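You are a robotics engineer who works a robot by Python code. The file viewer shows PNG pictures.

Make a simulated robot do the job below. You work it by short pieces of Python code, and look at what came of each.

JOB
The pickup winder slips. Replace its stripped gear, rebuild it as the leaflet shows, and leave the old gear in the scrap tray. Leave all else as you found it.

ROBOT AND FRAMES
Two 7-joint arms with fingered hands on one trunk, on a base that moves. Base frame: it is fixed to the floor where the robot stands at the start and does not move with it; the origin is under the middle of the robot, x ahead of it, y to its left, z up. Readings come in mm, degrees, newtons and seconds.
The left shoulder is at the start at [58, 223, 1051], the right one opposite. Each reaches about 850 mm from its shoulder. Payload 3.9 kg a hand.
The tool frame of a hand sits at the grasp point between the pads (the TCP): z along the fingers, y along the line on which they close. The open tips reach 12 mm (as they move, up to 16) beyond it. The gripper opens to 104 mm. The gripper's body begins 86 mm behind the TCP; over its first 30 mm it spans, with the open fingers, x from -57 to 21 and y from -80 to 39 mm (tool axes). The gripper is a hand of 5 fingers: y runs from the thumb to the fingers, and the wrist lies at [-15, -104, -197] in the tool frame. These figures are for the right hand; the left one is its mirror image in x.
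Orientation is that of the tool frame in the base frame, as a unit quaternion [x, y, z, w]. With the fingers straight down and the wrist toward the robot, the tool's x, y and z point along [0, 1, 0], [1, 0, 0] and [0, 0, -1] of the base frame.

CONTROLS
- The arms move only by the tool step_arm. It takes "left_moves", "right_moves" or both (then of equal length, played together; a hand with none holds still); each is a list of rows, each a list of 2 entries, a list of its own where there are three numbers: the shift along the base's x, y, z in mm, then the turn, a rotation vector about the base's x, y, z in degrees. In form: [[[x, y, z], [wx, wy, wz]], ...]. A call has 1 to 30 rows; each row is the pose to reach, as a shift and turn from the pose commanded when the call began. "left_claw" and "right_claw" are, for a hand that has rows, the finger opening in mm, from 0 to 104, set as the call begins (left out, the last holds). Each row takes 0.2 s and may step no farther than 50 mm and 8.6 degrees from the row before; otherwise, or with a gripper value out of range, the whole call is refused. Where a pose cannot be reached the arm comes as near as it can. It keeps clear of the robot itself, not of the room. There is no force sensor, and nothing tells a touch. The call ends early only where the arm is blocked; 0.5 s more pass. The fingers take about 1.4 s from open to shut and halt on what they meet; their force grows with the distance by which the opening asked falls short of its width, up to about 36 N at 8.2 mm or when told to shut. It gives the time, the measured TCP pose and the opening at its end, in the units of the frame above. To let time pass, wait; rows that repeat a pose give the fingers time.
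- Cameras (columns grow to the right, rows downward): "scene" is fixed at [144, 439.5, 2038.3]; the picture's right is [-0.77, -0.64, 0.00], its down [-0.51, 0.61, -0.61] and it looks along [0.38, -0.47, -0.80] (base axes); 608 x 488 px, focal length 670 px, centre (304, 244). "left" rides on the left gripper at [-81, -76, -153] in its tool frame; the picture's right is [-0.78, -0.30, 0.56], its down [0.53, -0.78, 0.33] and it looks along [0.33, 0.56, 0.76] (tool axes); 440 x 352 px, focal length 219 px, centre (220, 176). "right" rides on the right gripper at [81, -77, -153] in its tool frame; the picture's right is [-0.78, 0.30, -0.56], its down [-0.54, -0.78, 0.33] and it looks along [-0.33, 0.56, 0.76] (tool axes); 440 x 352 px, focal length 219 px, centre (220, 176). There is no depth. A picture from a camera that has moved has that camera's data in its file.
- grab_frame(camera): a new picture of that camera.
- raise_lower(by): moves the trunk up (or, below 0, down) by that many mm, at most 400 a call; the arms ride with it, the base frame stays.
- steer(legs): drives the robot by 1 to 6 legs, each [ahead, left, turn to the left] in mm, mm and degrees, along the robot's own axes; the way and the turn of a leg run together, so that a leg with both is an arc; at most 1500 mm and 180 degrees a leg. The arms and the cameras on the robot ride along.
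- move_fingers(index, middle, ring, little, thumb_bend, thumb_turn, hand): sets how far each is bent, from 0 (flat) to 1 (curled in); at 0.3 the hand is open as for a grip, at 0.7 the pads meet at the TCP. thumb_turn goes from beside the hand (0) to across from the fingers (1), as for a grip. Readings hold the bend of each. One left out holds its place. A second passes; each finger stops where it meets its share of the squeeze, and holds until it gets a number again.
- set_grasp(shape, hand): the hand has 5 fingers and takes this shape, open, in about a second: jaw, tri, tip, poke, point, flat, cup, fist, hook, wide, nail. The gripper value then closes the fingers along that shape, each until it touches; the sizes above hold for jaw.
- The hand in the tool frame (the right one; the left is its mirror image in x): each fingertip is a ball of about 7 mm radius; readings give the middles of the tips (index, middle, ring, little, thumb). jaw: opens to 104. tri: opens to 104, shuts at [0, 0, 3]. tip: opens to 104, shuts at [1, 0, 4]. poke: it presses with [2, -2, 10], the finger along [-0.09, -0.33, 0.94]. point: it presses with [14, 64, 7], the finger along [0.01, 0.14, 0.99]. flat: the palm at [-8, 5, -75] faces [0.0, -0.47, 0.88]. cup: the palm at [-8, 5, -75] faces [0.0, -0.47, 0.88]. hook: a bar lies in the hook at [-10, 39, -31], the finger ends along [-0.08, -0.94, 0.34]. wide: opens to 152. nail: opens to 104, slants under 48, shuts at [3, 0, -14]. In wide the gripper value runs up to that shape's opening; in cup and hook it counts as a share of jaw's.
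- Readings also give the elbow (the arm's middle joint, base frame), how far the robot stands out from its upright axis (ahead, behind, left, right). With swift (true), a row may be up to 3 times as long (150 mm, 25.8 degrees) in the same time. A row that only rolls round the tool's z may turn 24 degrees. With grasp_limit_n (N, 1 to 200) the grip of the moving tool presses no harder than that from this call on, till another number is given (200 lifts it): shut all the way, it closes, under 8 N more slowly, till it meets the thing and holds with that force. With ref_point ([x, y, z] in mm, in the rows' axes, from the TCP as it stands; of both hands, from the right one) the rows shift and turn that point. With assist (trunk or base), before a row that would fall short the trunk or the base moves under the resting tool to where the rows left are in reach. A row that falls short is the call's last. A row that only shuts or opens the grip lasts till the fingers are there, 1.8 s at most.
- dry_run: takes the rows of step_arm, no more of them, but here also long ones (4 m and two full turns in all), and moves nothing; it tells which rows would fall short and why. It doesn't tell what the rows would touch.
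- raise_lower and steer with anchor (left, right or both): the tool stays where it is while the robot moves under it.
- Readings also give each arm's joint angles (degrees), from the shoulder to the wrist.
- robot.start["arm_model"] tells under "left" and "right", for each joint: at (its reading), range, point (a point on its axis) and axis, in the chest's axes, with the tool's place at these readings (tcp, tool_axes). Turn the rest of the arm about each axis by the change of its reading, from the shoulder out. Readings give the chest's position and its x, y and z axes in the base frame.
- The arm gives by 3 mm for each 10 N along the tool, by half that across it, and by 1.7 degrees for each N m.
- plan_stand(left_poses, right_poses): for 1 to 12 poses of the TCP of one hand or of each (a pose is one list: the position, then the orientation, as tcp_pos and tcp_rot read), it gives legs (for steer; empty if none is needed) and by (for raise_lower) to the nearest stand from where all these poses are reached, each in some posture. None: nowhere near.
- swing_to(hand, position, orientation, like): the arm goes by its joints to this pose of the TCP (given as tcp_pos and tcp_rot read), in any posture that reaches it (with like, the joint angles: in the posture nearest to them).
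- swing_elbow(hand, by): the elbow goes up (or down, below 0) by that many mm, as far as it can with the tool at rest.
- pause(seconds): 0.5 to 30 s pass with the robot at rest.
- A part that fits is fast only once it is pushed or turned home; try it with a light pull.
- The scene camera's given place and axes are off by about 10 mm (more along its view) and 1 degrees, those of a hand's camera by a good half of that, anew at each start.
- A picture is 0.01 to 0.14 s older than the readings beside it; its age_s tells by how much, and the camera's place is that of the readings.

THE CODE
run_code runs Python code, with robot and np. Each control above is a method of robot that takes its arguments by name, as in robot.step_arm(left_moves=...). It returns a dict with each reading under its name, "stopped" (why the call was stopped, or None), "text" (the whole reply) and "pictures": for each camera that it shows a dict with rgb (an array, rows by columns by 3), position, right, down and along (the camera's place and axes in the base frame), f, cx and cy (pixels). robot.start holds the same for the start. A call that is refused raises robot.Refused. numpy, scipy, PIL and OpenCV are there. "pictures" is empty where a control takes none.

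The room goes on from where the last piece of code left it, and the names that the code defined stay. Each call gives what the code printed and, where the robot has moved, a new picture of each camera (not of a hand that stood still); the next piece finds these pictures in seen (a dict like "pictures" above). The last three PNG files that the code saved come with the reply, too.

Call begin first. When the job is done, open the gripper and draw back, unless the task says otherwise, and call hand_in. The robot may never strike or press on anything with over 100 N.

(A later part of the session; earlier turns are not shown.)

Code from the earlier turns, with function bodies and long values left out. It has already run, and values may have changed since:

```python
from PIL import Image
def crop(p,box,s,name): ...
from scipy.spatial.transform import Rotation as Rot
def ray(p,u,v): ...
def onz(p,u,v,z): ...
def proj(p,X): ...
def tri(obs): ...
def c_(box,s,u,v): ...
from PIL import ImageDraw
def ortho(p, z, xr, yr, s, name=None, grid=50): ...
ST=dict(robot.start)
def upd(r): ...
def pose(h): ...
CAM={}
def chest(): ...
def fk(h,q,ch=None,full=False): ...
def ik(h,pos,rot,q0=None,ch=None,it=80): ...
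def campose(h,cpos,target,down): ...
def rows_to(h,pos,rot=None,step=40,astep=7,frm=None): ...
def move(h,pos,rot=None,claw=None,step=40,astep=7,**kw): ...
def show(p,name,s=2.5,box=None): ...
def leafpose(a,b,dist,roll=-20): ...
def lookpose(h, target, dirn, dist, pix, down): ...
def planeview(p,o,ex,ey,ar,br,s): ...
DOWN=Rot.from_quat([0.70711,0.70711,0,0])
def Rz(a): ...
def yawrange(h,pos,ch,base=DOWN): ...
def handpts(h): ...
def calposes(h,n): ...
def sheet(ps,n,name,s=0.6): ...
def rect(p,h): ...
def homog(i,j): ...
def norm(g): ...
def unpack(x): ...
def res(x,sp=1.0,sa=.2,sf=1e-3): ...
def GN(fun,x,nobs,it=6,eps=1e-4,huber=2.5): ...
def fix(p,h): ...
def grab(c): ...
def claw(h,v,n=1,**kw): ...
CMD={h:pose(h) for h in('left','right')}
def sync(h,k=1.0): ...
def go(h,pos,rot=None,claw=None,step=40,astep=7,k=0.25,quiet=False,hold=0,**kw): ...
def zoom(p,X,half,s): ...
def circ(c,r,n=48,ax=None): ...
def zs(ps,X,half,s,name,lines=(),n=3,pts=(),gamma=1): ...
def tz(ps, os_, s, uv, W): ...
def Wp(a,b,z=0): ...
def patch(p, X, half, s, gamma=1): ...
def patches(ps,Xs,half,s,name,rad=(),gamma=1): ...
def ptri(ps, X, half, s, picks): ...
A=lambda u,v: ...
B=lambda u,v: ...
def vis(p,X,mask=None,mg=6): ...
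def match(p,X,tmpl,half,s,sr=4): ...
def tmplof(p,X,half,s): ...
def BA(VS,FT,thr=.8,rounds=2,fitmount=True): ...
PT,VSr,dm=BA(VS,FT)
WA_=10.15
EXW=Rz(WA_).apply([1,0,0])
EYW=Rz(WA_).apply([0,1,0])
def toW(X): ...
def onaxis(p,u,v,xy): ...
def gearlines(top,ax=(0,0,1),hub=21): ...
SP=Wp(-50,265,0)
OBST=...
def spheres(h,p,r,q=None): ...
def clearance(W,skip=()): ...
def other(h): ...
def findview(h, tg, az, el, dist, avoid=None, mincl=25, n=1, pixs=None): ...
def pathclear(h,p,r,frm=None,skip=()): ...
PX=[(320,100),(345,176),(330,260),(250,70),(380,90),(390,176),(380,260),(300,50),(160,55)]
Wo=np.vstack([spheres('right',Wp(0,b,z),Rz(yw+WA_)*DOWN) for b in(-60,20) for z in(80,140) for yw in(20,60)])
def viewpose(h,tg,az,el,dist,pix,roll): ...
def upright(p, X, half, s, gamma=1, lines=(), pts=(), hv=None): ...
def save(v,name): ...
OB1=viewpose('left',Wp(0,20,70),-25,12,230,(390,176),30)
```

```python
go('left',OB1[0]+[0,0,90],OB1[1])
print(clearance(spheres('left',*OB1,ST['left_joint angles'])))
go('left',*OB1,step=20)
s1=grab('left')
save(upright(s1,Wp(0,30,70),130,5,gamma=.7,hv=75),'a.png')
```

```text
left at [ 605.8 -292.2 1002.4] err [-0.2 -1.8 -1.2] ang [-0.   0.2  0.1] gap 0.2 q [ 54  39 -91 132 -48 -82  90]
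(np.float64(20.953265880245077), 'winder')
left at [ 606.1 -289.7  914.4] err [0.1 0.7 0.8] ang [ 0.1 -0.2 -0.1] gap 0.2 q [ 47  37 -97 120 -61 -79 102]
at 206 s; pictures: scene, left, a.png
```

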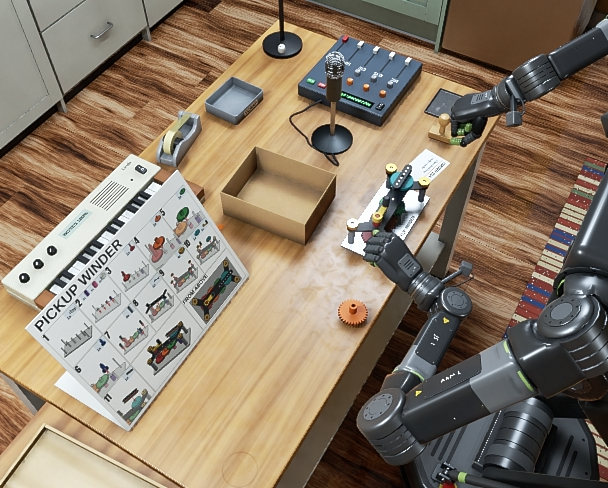

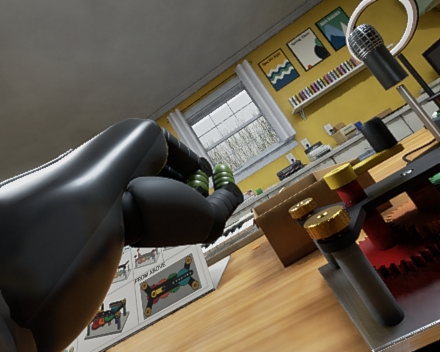

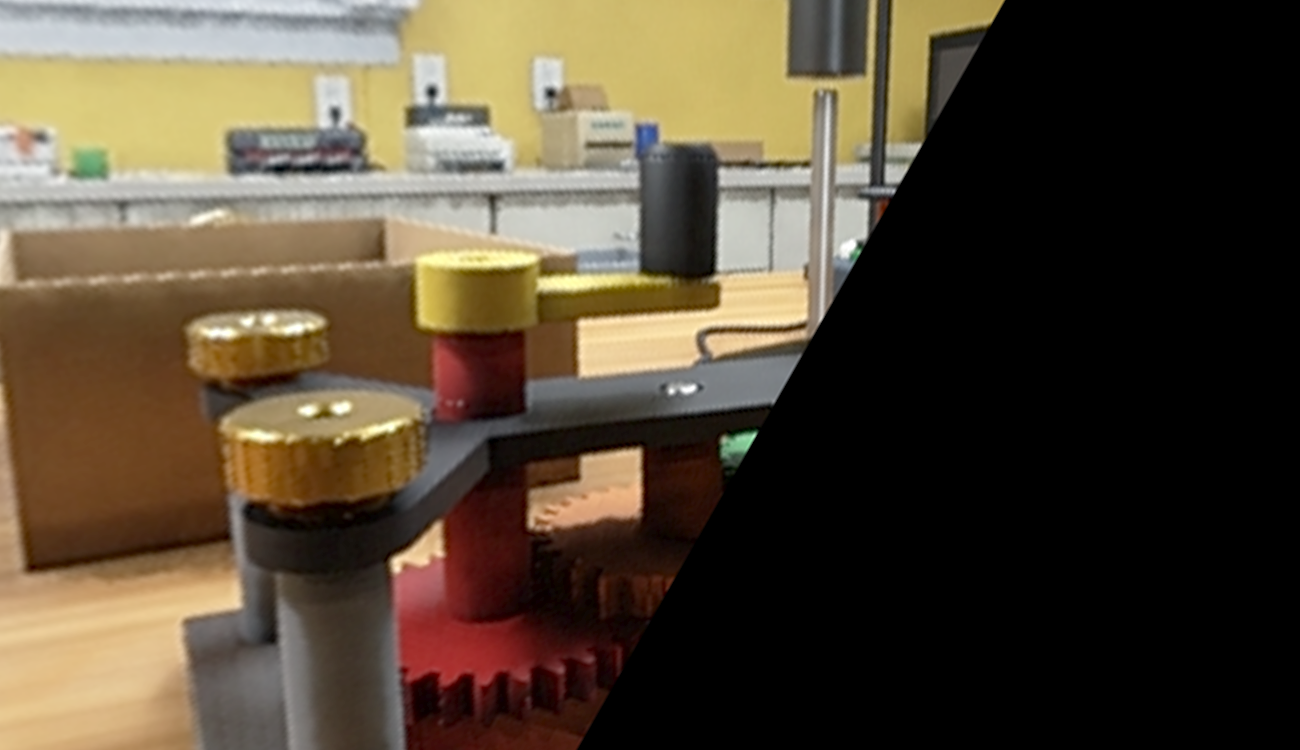

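```python
AX=[Wp(0,b,0) for b in(63,21,-21,-63)]
NP={'NL':Wp(-43,98),'FL':Wp(43,98),'NR':Wp(-43,-98),'FR':Wp(43,-98)}
Z=lambda z:np.array([0,0,z],float)
def model():
    Ls=[]
    for n in NP.values(): Ls+=[circ(n+Z(78.4),13),circ(n+Z(69.4),13),circ(n+Z(66),11),circ(n+Z(60),11)]
    Ls+=[circ(AX[0]+Z(95),11),circ(AX[0]+Z(83),11),circ(AX[0]+Z(66),8),circ(AX[1]+Z(66),4.5),circ(AX[2]+Z(66),4.5),circ(AX[1]+Z(116),7.5),circ(AX[0]+Z(28),8)]
    Ls+=[circ(AX[3]+Z(90),26),circ(AX[3]+Z(84),26)]
    return Ls
save(upright(s1,Wp(0,70,70),70,8,gamma=.7,hv=55,lines=model()),'a.png')
OB2=viewpose('left',Wp(0,-63,85),-20,10,215,(380,176),30)
print(toW(OB2[0]),pathclear('left',*OB2),ik('left',*OB2))
OB2=viewpose('left',Wp(0,-63,85),-40,8,300,(380,176),30)
print(toW(OB2[0]),pathclear('left',*OB2),ik('left',*OB2))
for az,el,ds in[(0,10,200),(20,10,200),(40,10,200),(70,10,200)]:
    print(az);v=findview('right',Wp(0,-63,80),az,el,ds,n=2,pixs=PX,mincl=20)
```

```text
[-17.6  63.4 120.7] (np.float64(-20.0), 'winder') (array([ 22.1,  14.2, -69.6, 108.9, -72. , -64.2,  82.9]), np.float64(3.2155493553843715e-13), np.float64(1.4516065785921088e-14), np.float64(35.12190838421388))
[-38.7 116.6 130.4] (np.float64(1.411425925466606), 'winder') (array([ 28.4,  38.7, -73.7, 120.3, -71.4, -47.7, 103.2]), np.float64(2.604892696897332e-13), np.float64(2.1907753532149618e-14), np.float64(23.66106783176727))
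0
view [ -68.8 -197.6   79. ] ((380, 90), -30, 47, 114, array([ 43.,  66., -96., 131., -46., -95., 108.]))
view [ -47.8 -179.4  116. ] ((390, 176), -30, 31, 115, array([ 41.,  65., -95., 126., -64., -92., 116.]))
20
view [ -11.3 -198.   147. ] ((380, 90), -60, 57, 185, array([  61.,   78., -104.,  127.,  -61.,  -62.,   95.]))
view [ -17.7 -153.   200.1] ((380, 90), -90, 60, 187, array([  66.,   77., -106.,  133.,  -65.,  -59.,   64.]))
40
view [  35.6 -193.7  147. ] ((380, 90), -60, 59, 251, array([  68.,   78., -104.,  111.,  -90.,  -40.,  130.]))
view [  14.1 -153.6  200.1] ((380, 90), -90, 69, 245, array([  72.,   80., -105.,  119.,  -98.,  -40.,  106.]))
70
at 206 s; pictures: a.png
```

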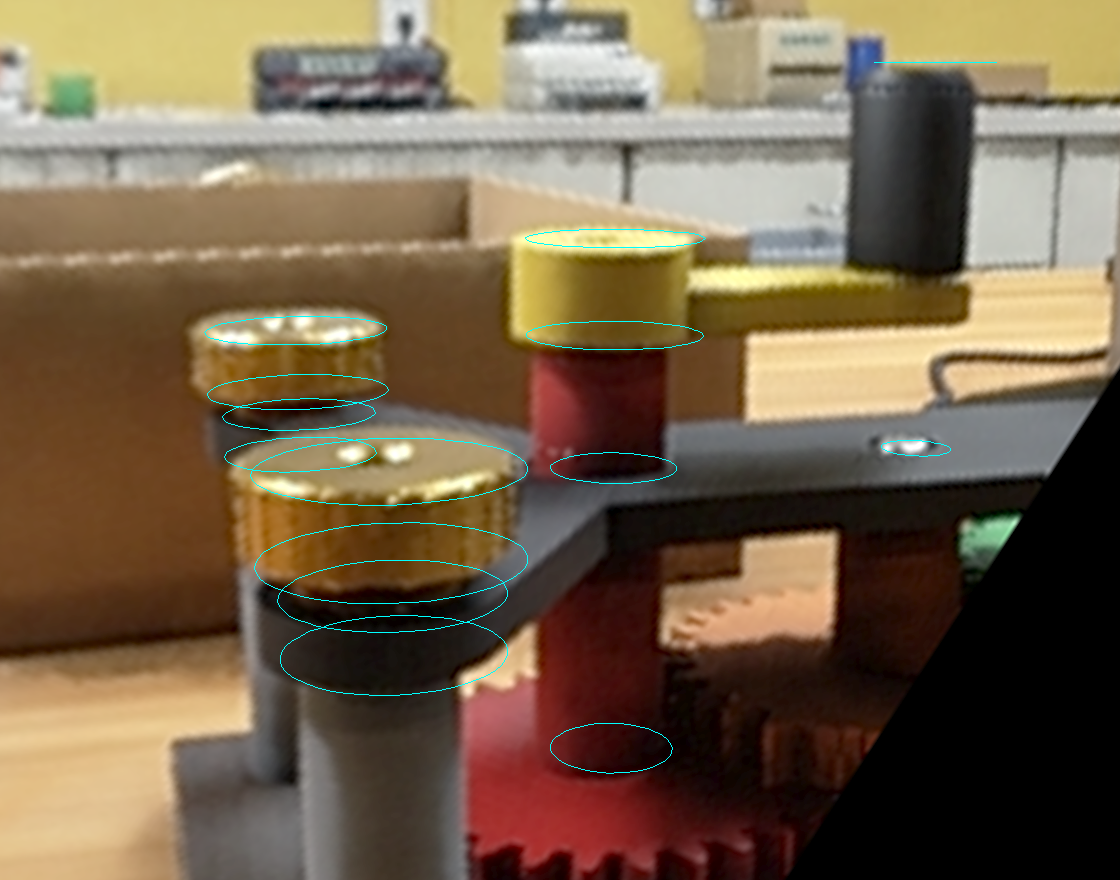

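```python
OR1=viewpose('right',Wp(0,-50,80),0,10,200,(380,176),-30)
print(toW(OR1[0]),pathclear('right',OR1[0]+Z(80),OR1[1]),clearance(spheres('right',*OR1)))
go('right',OR1[0]+Z(80),OR1[1]);go('right',*OR1,step=20)
s2=grab('right')
save(upright(s2,Wp(0,-63,65),70,8,gamma=.7,hv=55,lines=model()),'a.png')
save(upright(s2,Wp(0,-63,65),70,8,gamma=.6,hv=55),'b.png')
```

```text
[ -44.9 -162.7  113.3] (np.float64(51.26425314123456), 'winder') (np.float64(16.692245330781397), 'winder')
right at [ 585.7 -590.2  998.8] err [-51.8  20.    5.5] ang [-10.1  56.   17.3] gap 0.0 q [ 125   76 -122  144   53  -64   69]
right at [ 588.8 -590.1  995.8] err [-48.7  20.1  82.5] ang [-9.9 55.6 17.6] gap 0.0 q [ 124   76 -122  144   52  -63   69]
at 207 s; pictures: scene, right, a.png, b.png
```

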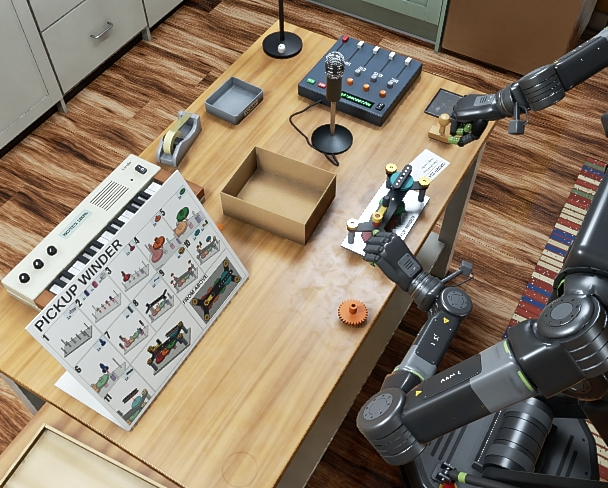

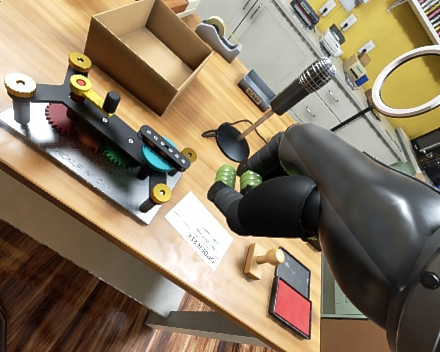

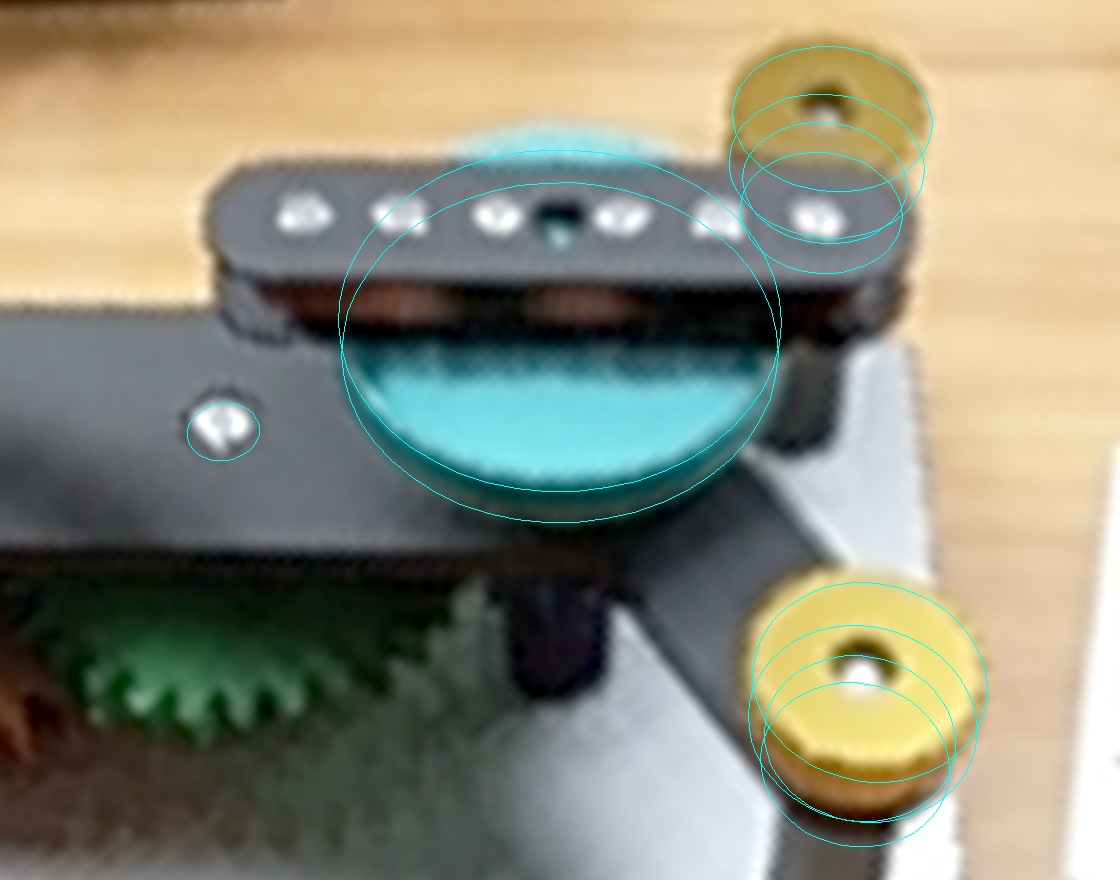

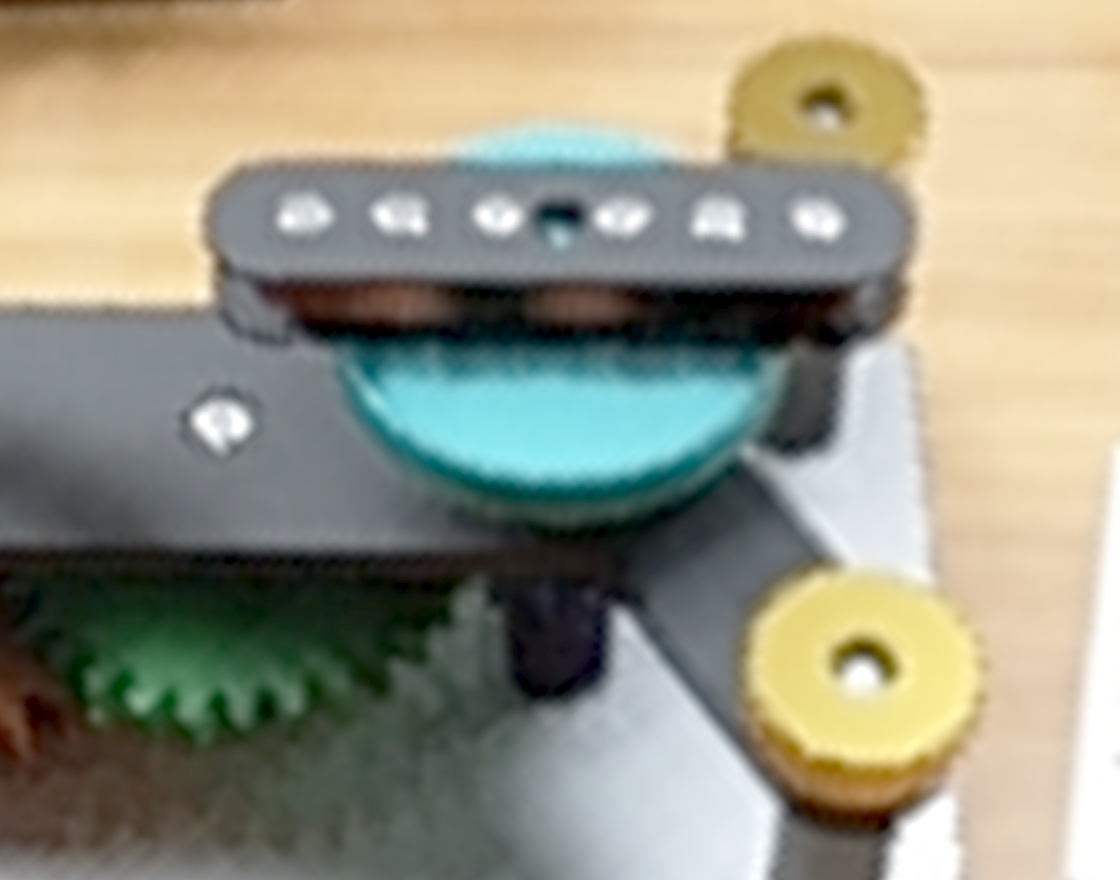

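```python
class Short(Exception): pass
def go(h,pos,rot=None,claw=None,step=40,astep=7,k=0.25,quiet=False,hold=0,tol=8,**kw):
    pos=np.array(pos,float); rot=CMD[h][1] if rot is None else rot
    for _ in range(8):
        rows=rows_to(h,pos,rot,step,astep,frm=CMD[h]); more=len(rows)>30; rows=rows[:30]
        if not more: rows=(rows+[rows[-1]]*hold)[:30]
        a={h+'_moves':rows}
        if claw is not None: a[h+'_claw']=claw
        r=upd(robot.step_arm(**a,**kw))
        CMD[h]=(CMD[h][0]+rows[-1][0],Rot.from_rotvec(rows[-1][1],degrees=True)*CMD[h][1])
        p,rr=pose(h);e=p-CMD[h][0];ea=(rr*CMD[h][1].inv()).as_rotvec(degrees=True)
        if r.get('stopped') or np.linalg.norm(e)>tol or np.linalg.norm(ea)>4 or 'short' in r['text']:
            print(h,'err',e,ea,[l for l in r['text'].split('\n') if not l.startswith(('left_','right_'))],ST[h+'_joint angles']);sync(h);raise Short()
        if not more: break
    if not quiet: print(h,'W',toW(p),'err',e,'ang',ea,'gap',ST[h+'_finger_gap'],'q',np.round(ST[h+'_joint angles']).astype(int))
    if k: sync(h,k)
    return r
def swing(h,p,r,like=None):
    kw={} if like is None else {'like':list(map(float,like))}
    res_=upd(robot.swing_to(hand=h,position=list(map(float,p)),orientation=r.as_quat().tolist(),**kw));CMD[h]=(np.array(p,float),r)
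    print(h,'swung',toW(pose(h)[0]),pose(h)[0]-p,ST[h+'_joint angles'])
sync('right')
r=claw('right',0,1);print(pose('right')[0],CMD['right'][0])
OR1=viewpose('right',Wp(0,-50,80),15,10,190,(380,110),-45)
print(toW(OR1[0]),clearance(spheres('right',*OR1)),ik('right',*OR1))
print(robot.dry_run(right_moves=rows_to('right',OR1[0]+Z(70),OR1[1],frm=CMD['right']))['text'])
```

```text
[ 588.7 -590.   995.8] [ 588.8 -590.1  995.8]
[ -12.3 -184.6  117.6] (np.float64(37.22994931026394), 'winder') (array([ 36.2,  72.5, -80.1, 125.7, -57.8, -64.5, 101.7]), np.float64(4.955494368392321e-13), np.float64(1.086840948283318e-14), np.float64(18.336708225440205))
right hand would fall short: row 1, 2, 3, 4, 5, 6, 7, 8 (row 1: joint 4 at its end (1 is at the shoulder); short by 9.0 mm and 6.0 degrees; another posture of the arm reaches the last pose; with assist the robot looks for a place from which the rows are in reach)
right fingertips at the last pose, as now bent (base frame): [[618.0, -620.0, 1012.0], [621.0, -635.0, 1015.0], [616.0, -651.0, 1020.0], [616.0, -662.0, 1025.0], [661.0, -601.0, 1006.0]]
at 208 s; pictures: scene
```

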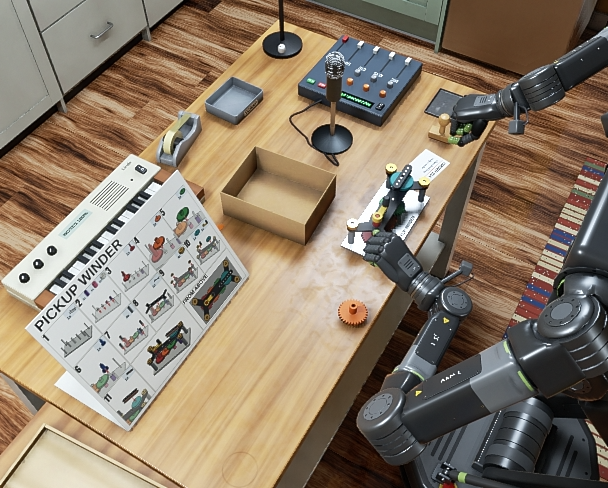

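```python
def dry(h,p,r):
    t=robot.dry_run(**{h+'_moves':rows_to(h,p,r,frm=CMD[h])[:30]})['text'];ok=t.startswith('every row')
    if not ok: print(t.split('\n')[0])
    return ok
go('right',Wp(20,-150,200))
pm=Wp(60,-185,200)
print(pathclear('right',pm,OR1[1]))
if dry('right',pm,OR1[1]):
    go('right',pm,OR1[1]); print(pathclear('right',*OR1))
    if dry('right',*OR1):
        go('right',*OR1,step=20);s2=grab('right')
        save(upright(s2,Wp(0,-63,65),70,8,gamma=.7,hv=55,lines=model()),'a.png')
        save(upright(s2,Wp(0,-40,55),90,7,gamma=.6,hv=60),'b.png')
```

```text
right W [  18.1 -148.9  200.2] err [-2.   0.7  0.2] ang [-0.   0.2  0. ] gap 0.0 q [ 118   65 -119  121   58  -53   60]
(np.float64(66.27032069563818), 'winder')
right W [  58.7 -186.3  199.1] err [-1.1 -1.5 -0.9] ang [ 0.1 -0.3 -0.2] gap 0.0 q [  91   69 -120  125  -38  -65  103]
(np.float64(37.22994931026394), 'winder')
right W [ -13.3 -184.   118. ] err [-1.2  0.3  0.4] ang [ 0.  -0.2 -0.2] gap 0.0 q [  75   69 -125  126  -55  -77  109]
at 213 s; pictures: scene, right, a.png, b.png
```

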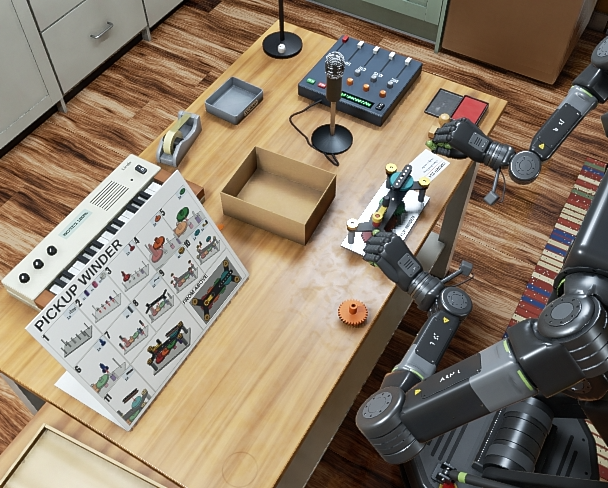

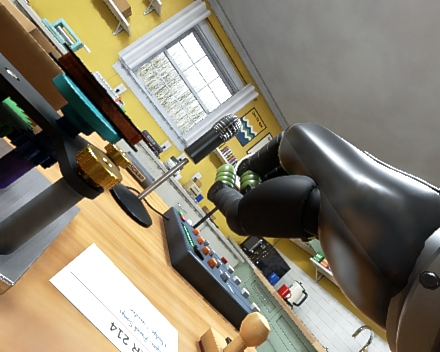

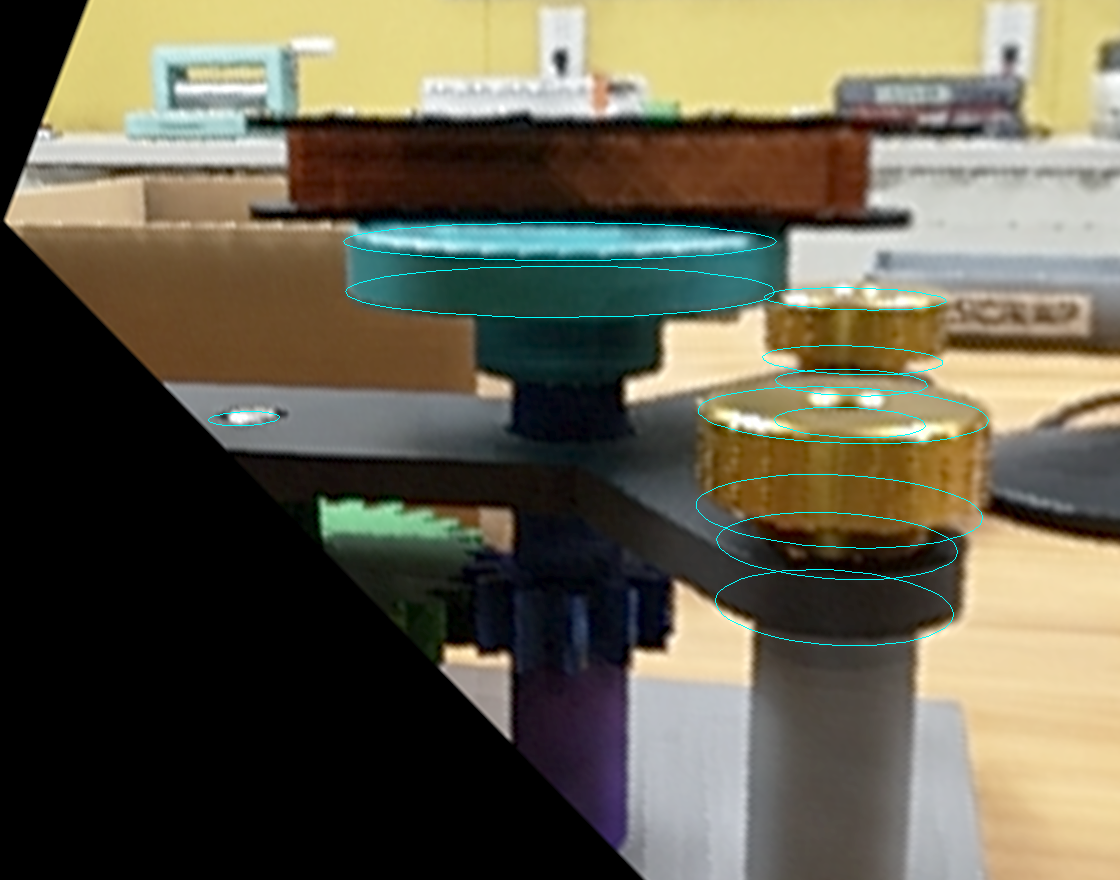

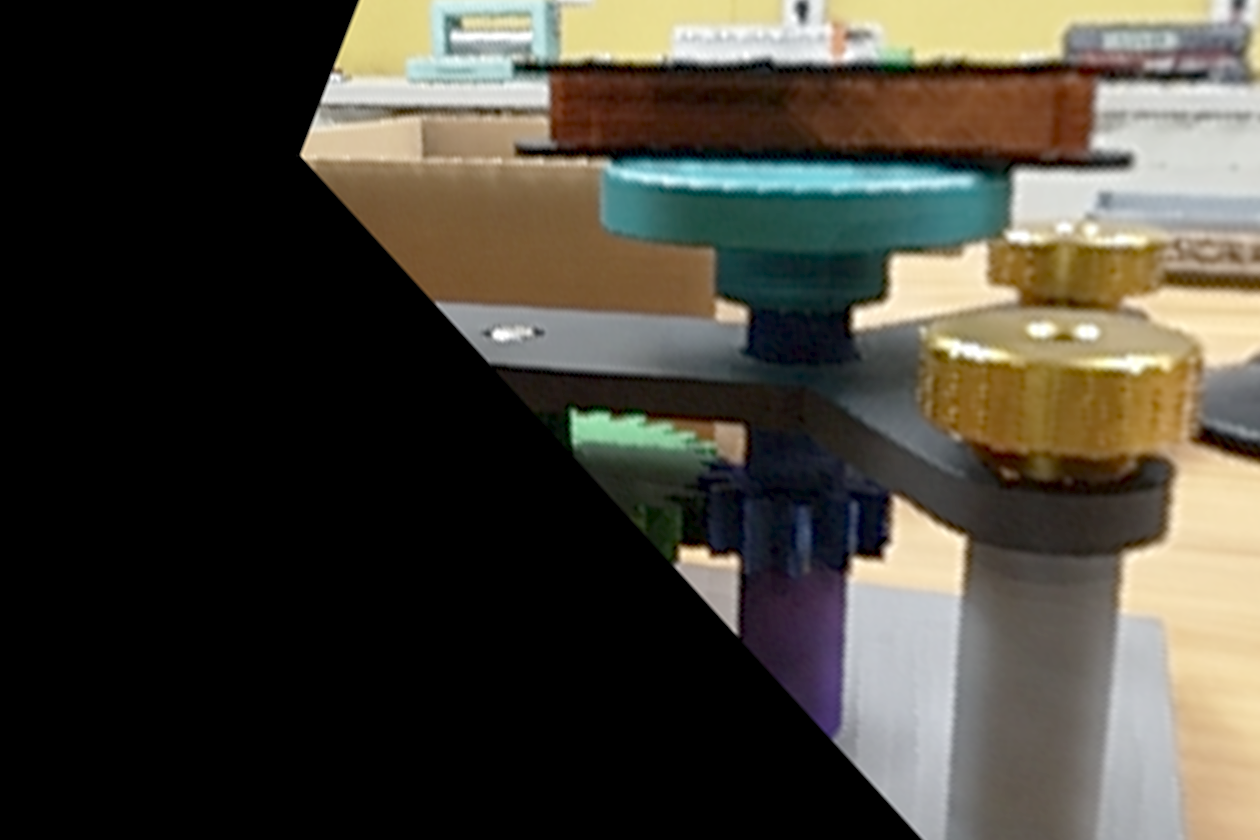

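```python
def wmap(p,z,ar,br_,s,grid=50):
    im=Image.fromarray(planeview(p,Wp(0,0,z),-EYW,EXW,(-br_[1],-br_[0]),ar,s));d=ImageDraw.Draw(im)
    if grid:
        for a in np.arange(np.ceil(ar[0]/grid)*grid,ar[1],grid):
            d.text((2,(ar[1]-a)*s-5),str(int(a)),fill='blue')
            for b in np.arange(np.ceil(br_[0]/grid)*grid,br_[1],grid):
                c,r=(br_[1]-b)*s,(ar[1]-a)*s;d.line([(c-3,r),(c+3,r)],fill='cyan');d.line([(c,r-3),(c,r+3)],fill='cyan')
        for b in np.arange(np.ceil(br_[0]/grid)*grid,br_[1],grid): d.text(((br_[1]-b)*s-8,2),str(int(b)),fill='blue')
    return np.array(im)
Image.fromarray(wmap(VSr[2],0.5,(-130,420),(-450,150),1.6)).save('a.png')
Image.fromarray(wmap(VSr[5],0.5,(-130,420),(-300,300),1.6)).save('b.png')
print('mic top',toW(tri([(VSr[0],343/.9,50/.9),(VSr[5],(722-396)/.9,(350-317)/.9),(VSr[1],(765-396)/.9,95/.9)])[0]))
```

```text
mic top [ 231.3 -169.4  250.6]
at 213 s; pictures: a.png, b.png
```

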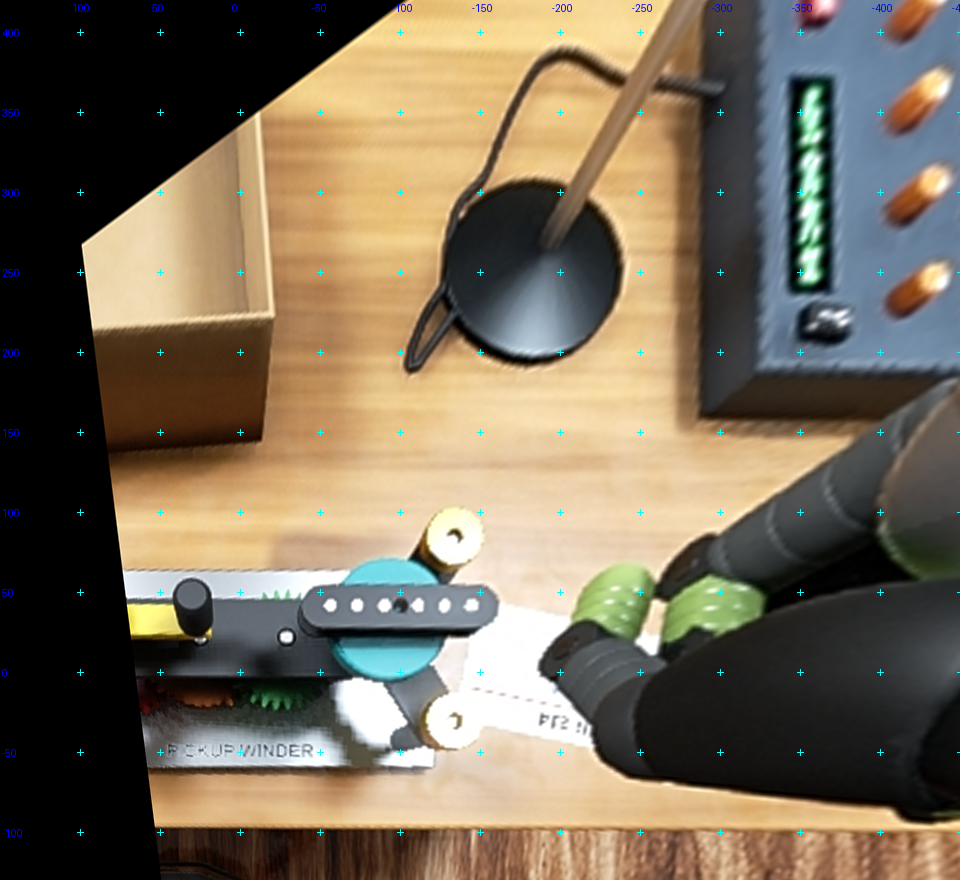

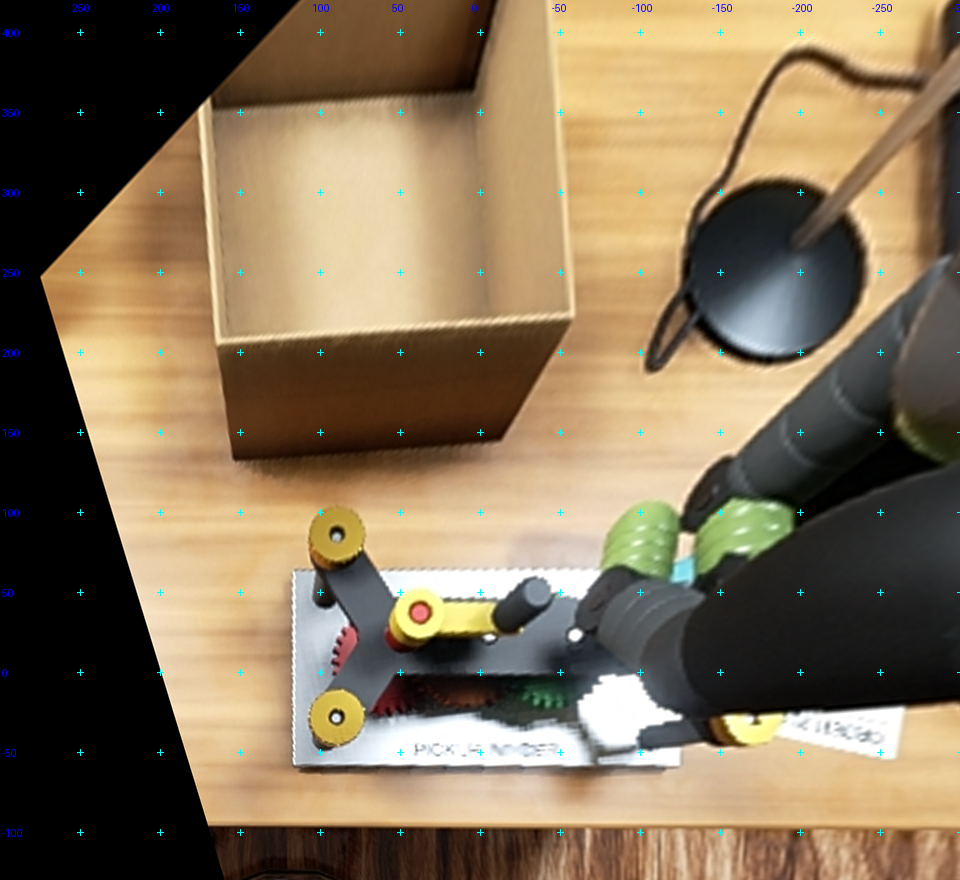

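```python
OBST['desk']=([-97,-560,-100],[700,1300,0]);OBST['box']=([130,-20,0],[370,160,80]);OBST['mic']=([195,-240,0],[305,-125,280])
def DW(yw=0): return Rz(WA_+yw)*DOWN
def handgap(pl,pr):
    A=spheres('left',*pl,ik('left',*pl)[0]);B=spheres('right',*pr,ik('right',*pr)[0])
    return (np.linalg.norm(A[:,None,:3]-B[None,:,:3],axis=2)-A[:,None,3]-B[None,:,3]).min()
print(handgap((Wp(0,-63,103),DW()),CMD['right']),ik('left',Wp(0,-63,103),DW()))
go('left',OB1[0]+Z(90))
go('left',Wp(0,130,210),DW())
upd(robot.set_grasp(shape='tri',hand='left'))
go('left',Wp(0,-63,175),DW(),claw=40)
l1=grab('left')
go('left',Wp(0,-63,135),DW(),step=15)
l2=grab('left');r2=grab('right')
def stad(c,L,W,yw=0):
    t=np.linspace(0,np.pi,13);r=W/2;Q=np.vstack([np.c_[r*np.cos(t),L/2-r+r*np.sin(t)],np.c_[-r*np.cos(t),-L/2+r-r*np.sin(t)]]);Q=np.vstack([Q,Q[:1]])
    return c+Rz(WA_+yw).apply(np.c_[Q,0*Q[:,0]])
BOB=[stad(AX[3]+Z(105.3),82,18),stad(AX[3]+Z(92),82,18),circ(AX[3]+Z(91),26.5),circ(AX[3]+Z(105.3),2.7)]
zs([l1,l2],AX[3]+Z(100),60,5,'a.png',BOB)
save(upright(r2,Wp(0,-63,105),60,8,gamma=.7,hv=45,lines=BOB),'b.png')
```

```text
26.372274669635672 (array([ 78.8, -10.7, -88.5,  77.2,  39.3, -89.7,  88. ]), np.float64(3.639754730461873e-13), np.float64(3.205711929368714e-14), np.float64(12.328929547372718))
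left W [-20.5 157.1 203.4] err [-0.9 -0.7 -0.2] ang [0.3 0.1 0.1] gap 0.2 q [ 54  39 -91 132 -48 -82  90]
left W [  0.5 128.6 207.8] err [ 0.7 -1.3 -2.2] ang [-0.   0.2 -0.2] gap 0.2 q [  73   18  -63  112   41 -108   72]
left W [  0.9 -63.5 175.8] err [ 1.  -0.3  0.8] ang [ 0.1  0.2 -0.2] gap 42.1 q [ 89 -10 -87  80  49 -93  88]
left W [  0.4 -62.  135.1] err [0.2 1.  0.1] ang [ 0.1 -0.1 -0.2] gap 40.8 q [ 86 -10 -91  80  47 -89  90]
at 220 s; pictures: scene, left, a.png, b.png
```

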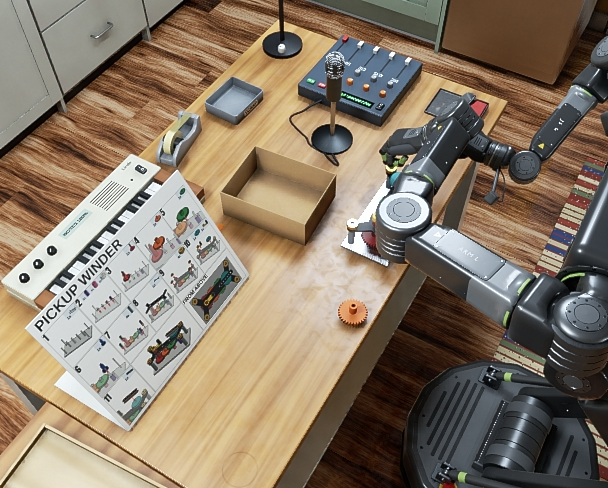

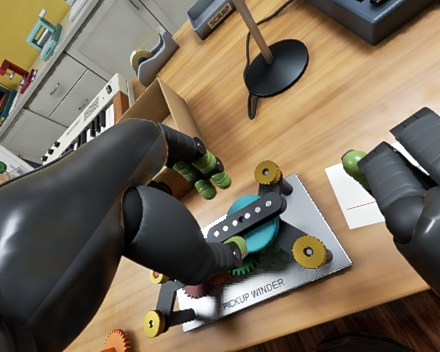

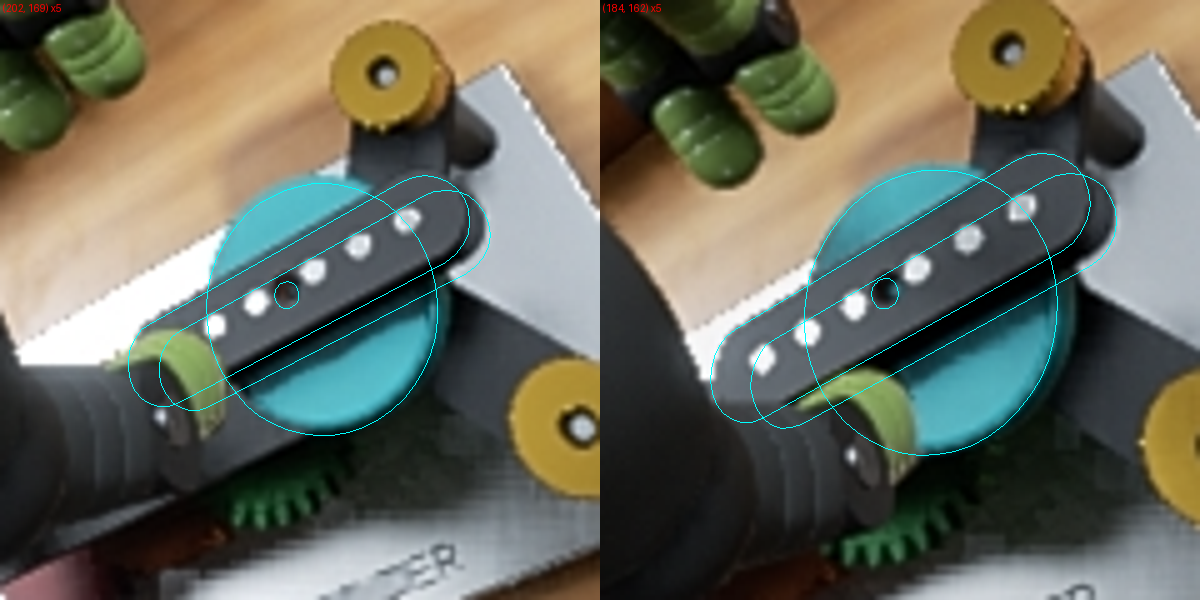

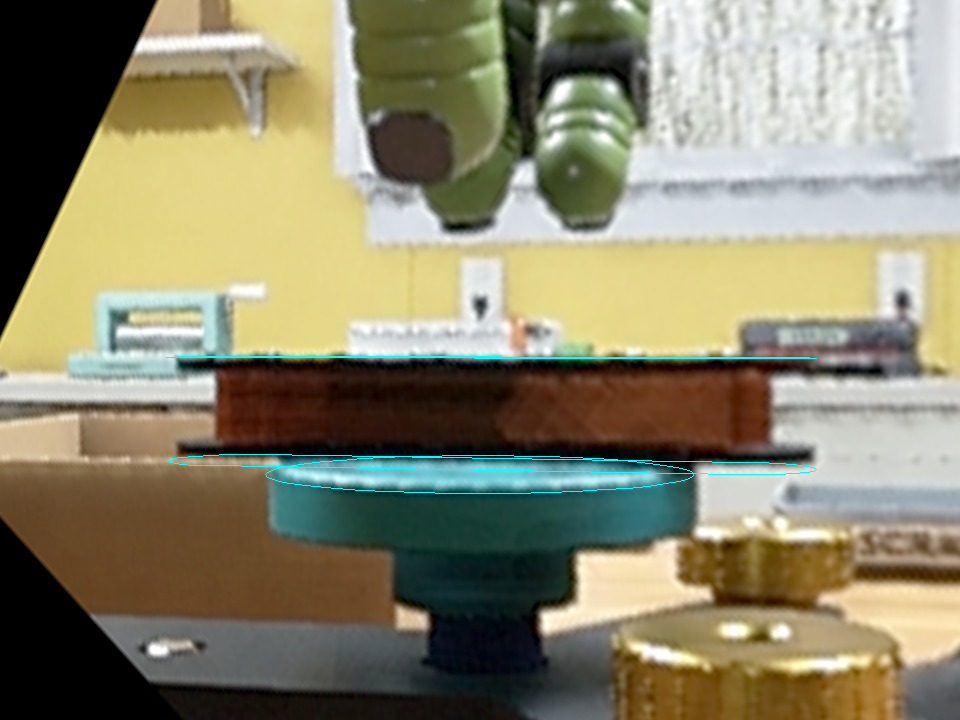

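```python
def tcp_pic(p):
    h=p['hand'];raw=p['raw'];Rc=Rot.from_matrix(np.stack([raw['right'],raw['down'],raw['along']],1));r=Rc*CAM[h][1].inv()
    return raw['position']-r.apply(CAM[h][0]),r
def both(X,name='a.png',half=50,hv=35,lines=(),act='left',gamma=.7,s=7):
    a=grab(act);o=grab(other(act))
    u=upright(o,X,half,s,gamma=gamma,hv=hv,lines=lines)['rgb']
    im,oo=zoom(a,X,49,5);d=ImageDraw.Draw(im)
    for Ln in lines: d.line([tuple(q) for q in (proj(a,Ln)-oo)*5],fill='cyan')
    d.text((2,2),str(oo),fill='red')
    im=np.array(im);H=max(u.shape[0],im.shape[0])
    pad=lambda i:np.pad(i,((0,H-i.shape[0]),(0,0),(0,0)))
    Image.fromarray(np.hstack([pad(u),pad(im)])).save(name)
    print(name,'tcp by pic',toW(tcp_pic(a)[0]),'cmd',toW(CMD[act][0]),'gap',ST[act+'_finger_gap'],'tips',[ST[act+'_fingertips'][i] for i in(0,1,4)])
    return a,o
go('left',Wp(0.6,-63,103),step=8)
both(Wp(0,-63,100),'a.png')
claw('left',0,3,grasp_limit_n=12)
G_bob=both(Wp(0,-63,100),'b.png')
```

```text
left W [  1.6 -63.2 102.8] err [ 1.   0.  -0.2] ang [ 0.1 -0.1 -0.1] gap 40.8 q [ 83 -10 -93  79  44 -87  91]
a.png tcp by pic [  0.1 -63.1 102.2] cmd [  0.8 -63.  103. ] gap 40.8 tips [[-8.6, 27.0, 4.2], [9.1, 26.8, 4.1], [0.1, -29.2, 2.9]]
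b.png tcp by pic [  2.1 -62.8 103.4] cmd [  0.8 -63.  103. ] gap 26.0 tips [[-10.0, 21.8, 6.2], [9.3, 24.1, 4.6], [-0.5, -17.1, 3.6]]
at 223 s; pictures: scene, left, a.png, b.png
```

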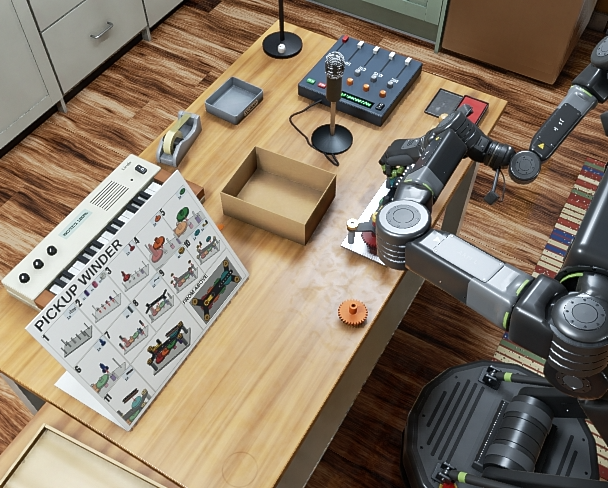

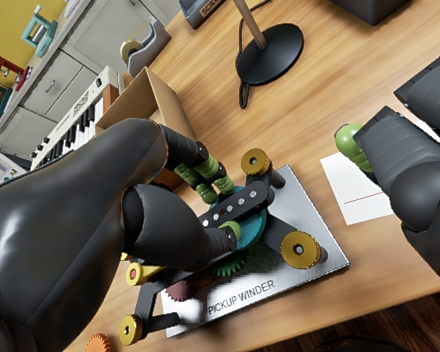

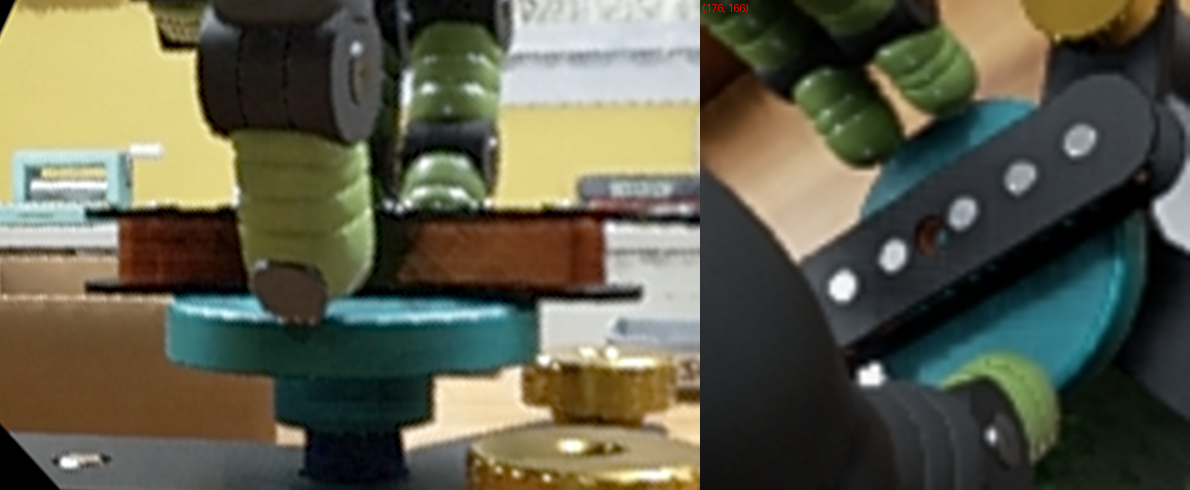

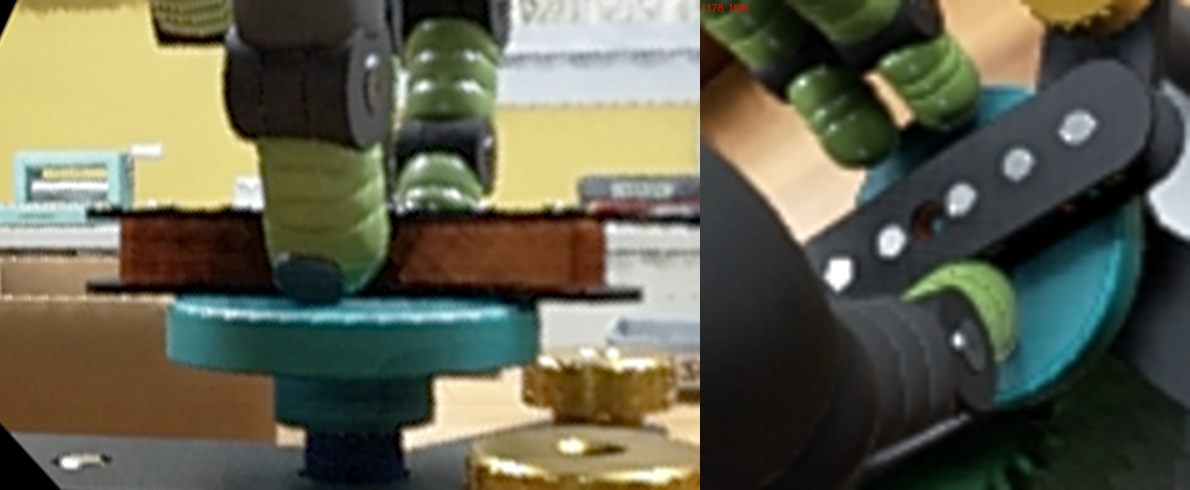

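```python
claw('left',38,2)
go('left',Wp(0.6,-63,105.3),step=8,k=0)
claw('left',0,3,grasp_limit_n=12)
G_bob=both(Wp(0,-63,100),'b.png')
```

```text
left W [ -0.3 -62.7 105.2] err [-0.9  0.1 -0.1] ang [ 0.  -0.  -0.1] gap 37.5 q [ 83 -10 -93  79  44 -87  91]
b.png tcp by pic [  0.6 -62.4 103.5] cmd [  0.6 -63.  105.3] gap 12.0 tips [[-9.1, 11.0, 4.0], [8.3, 12.1, 4.0], [0.4, -16.4, 3.0]]
at 227 s; pictures: scene, left, b.png
```

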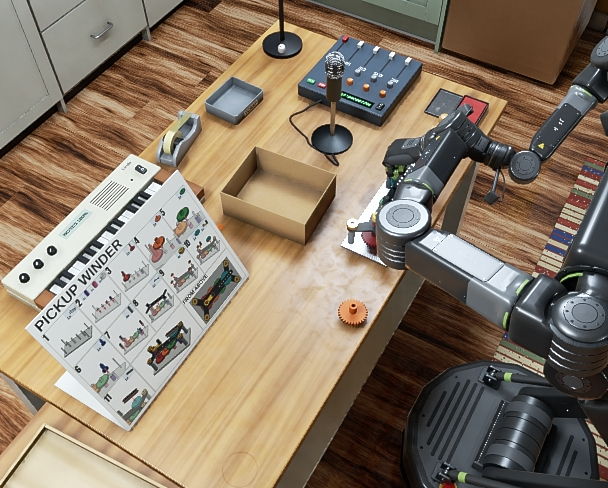

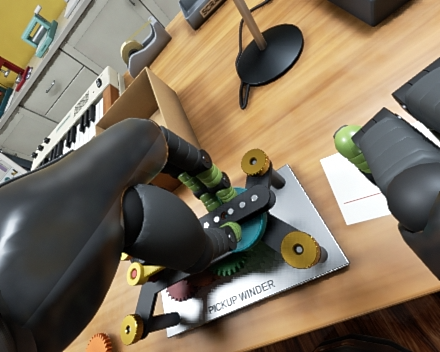

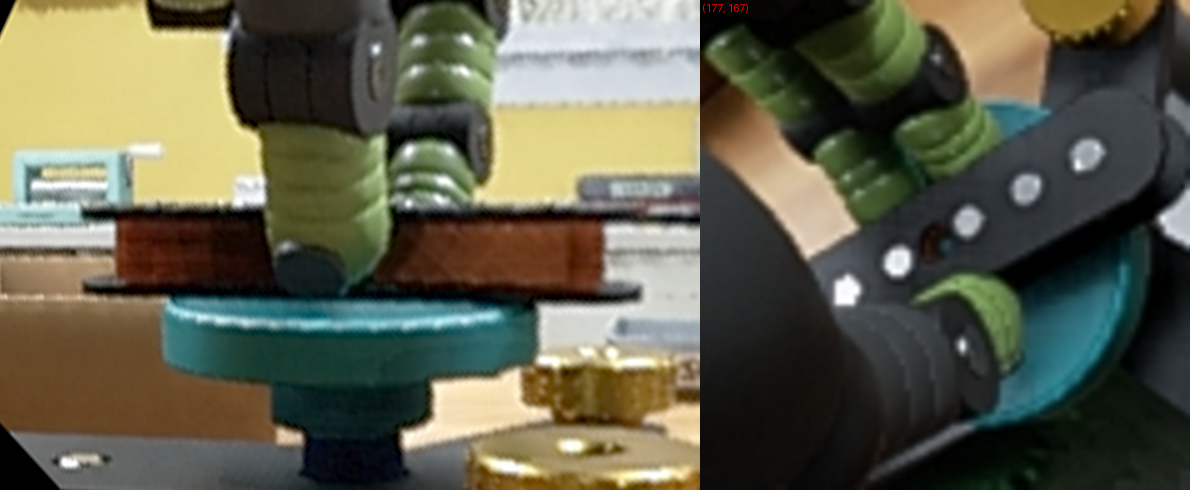

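```python
go('left',Wp(1.6,-63,111),step=2,k=0)
both(Wp(0,-63,100),'a.png')
```

```text
left W [  2.2 -62.3 111.3] err [0.4 0.8 0.3] ang [ 0.  -0.  -0.1] gap 11.6 q [ 84 -10 -92  79  44 -88  91]
a.png tcp by pic [  1.3 -62.5 108.7] cmd [  1.6 -63.  111. ] gap 11.6 tips [[-9.1, 11.0, 4.0], [7.6, 10.7, 3.7], [0.2, -16.8, 3.2]]
at 228 s; pictures: scene, left, a.png
```

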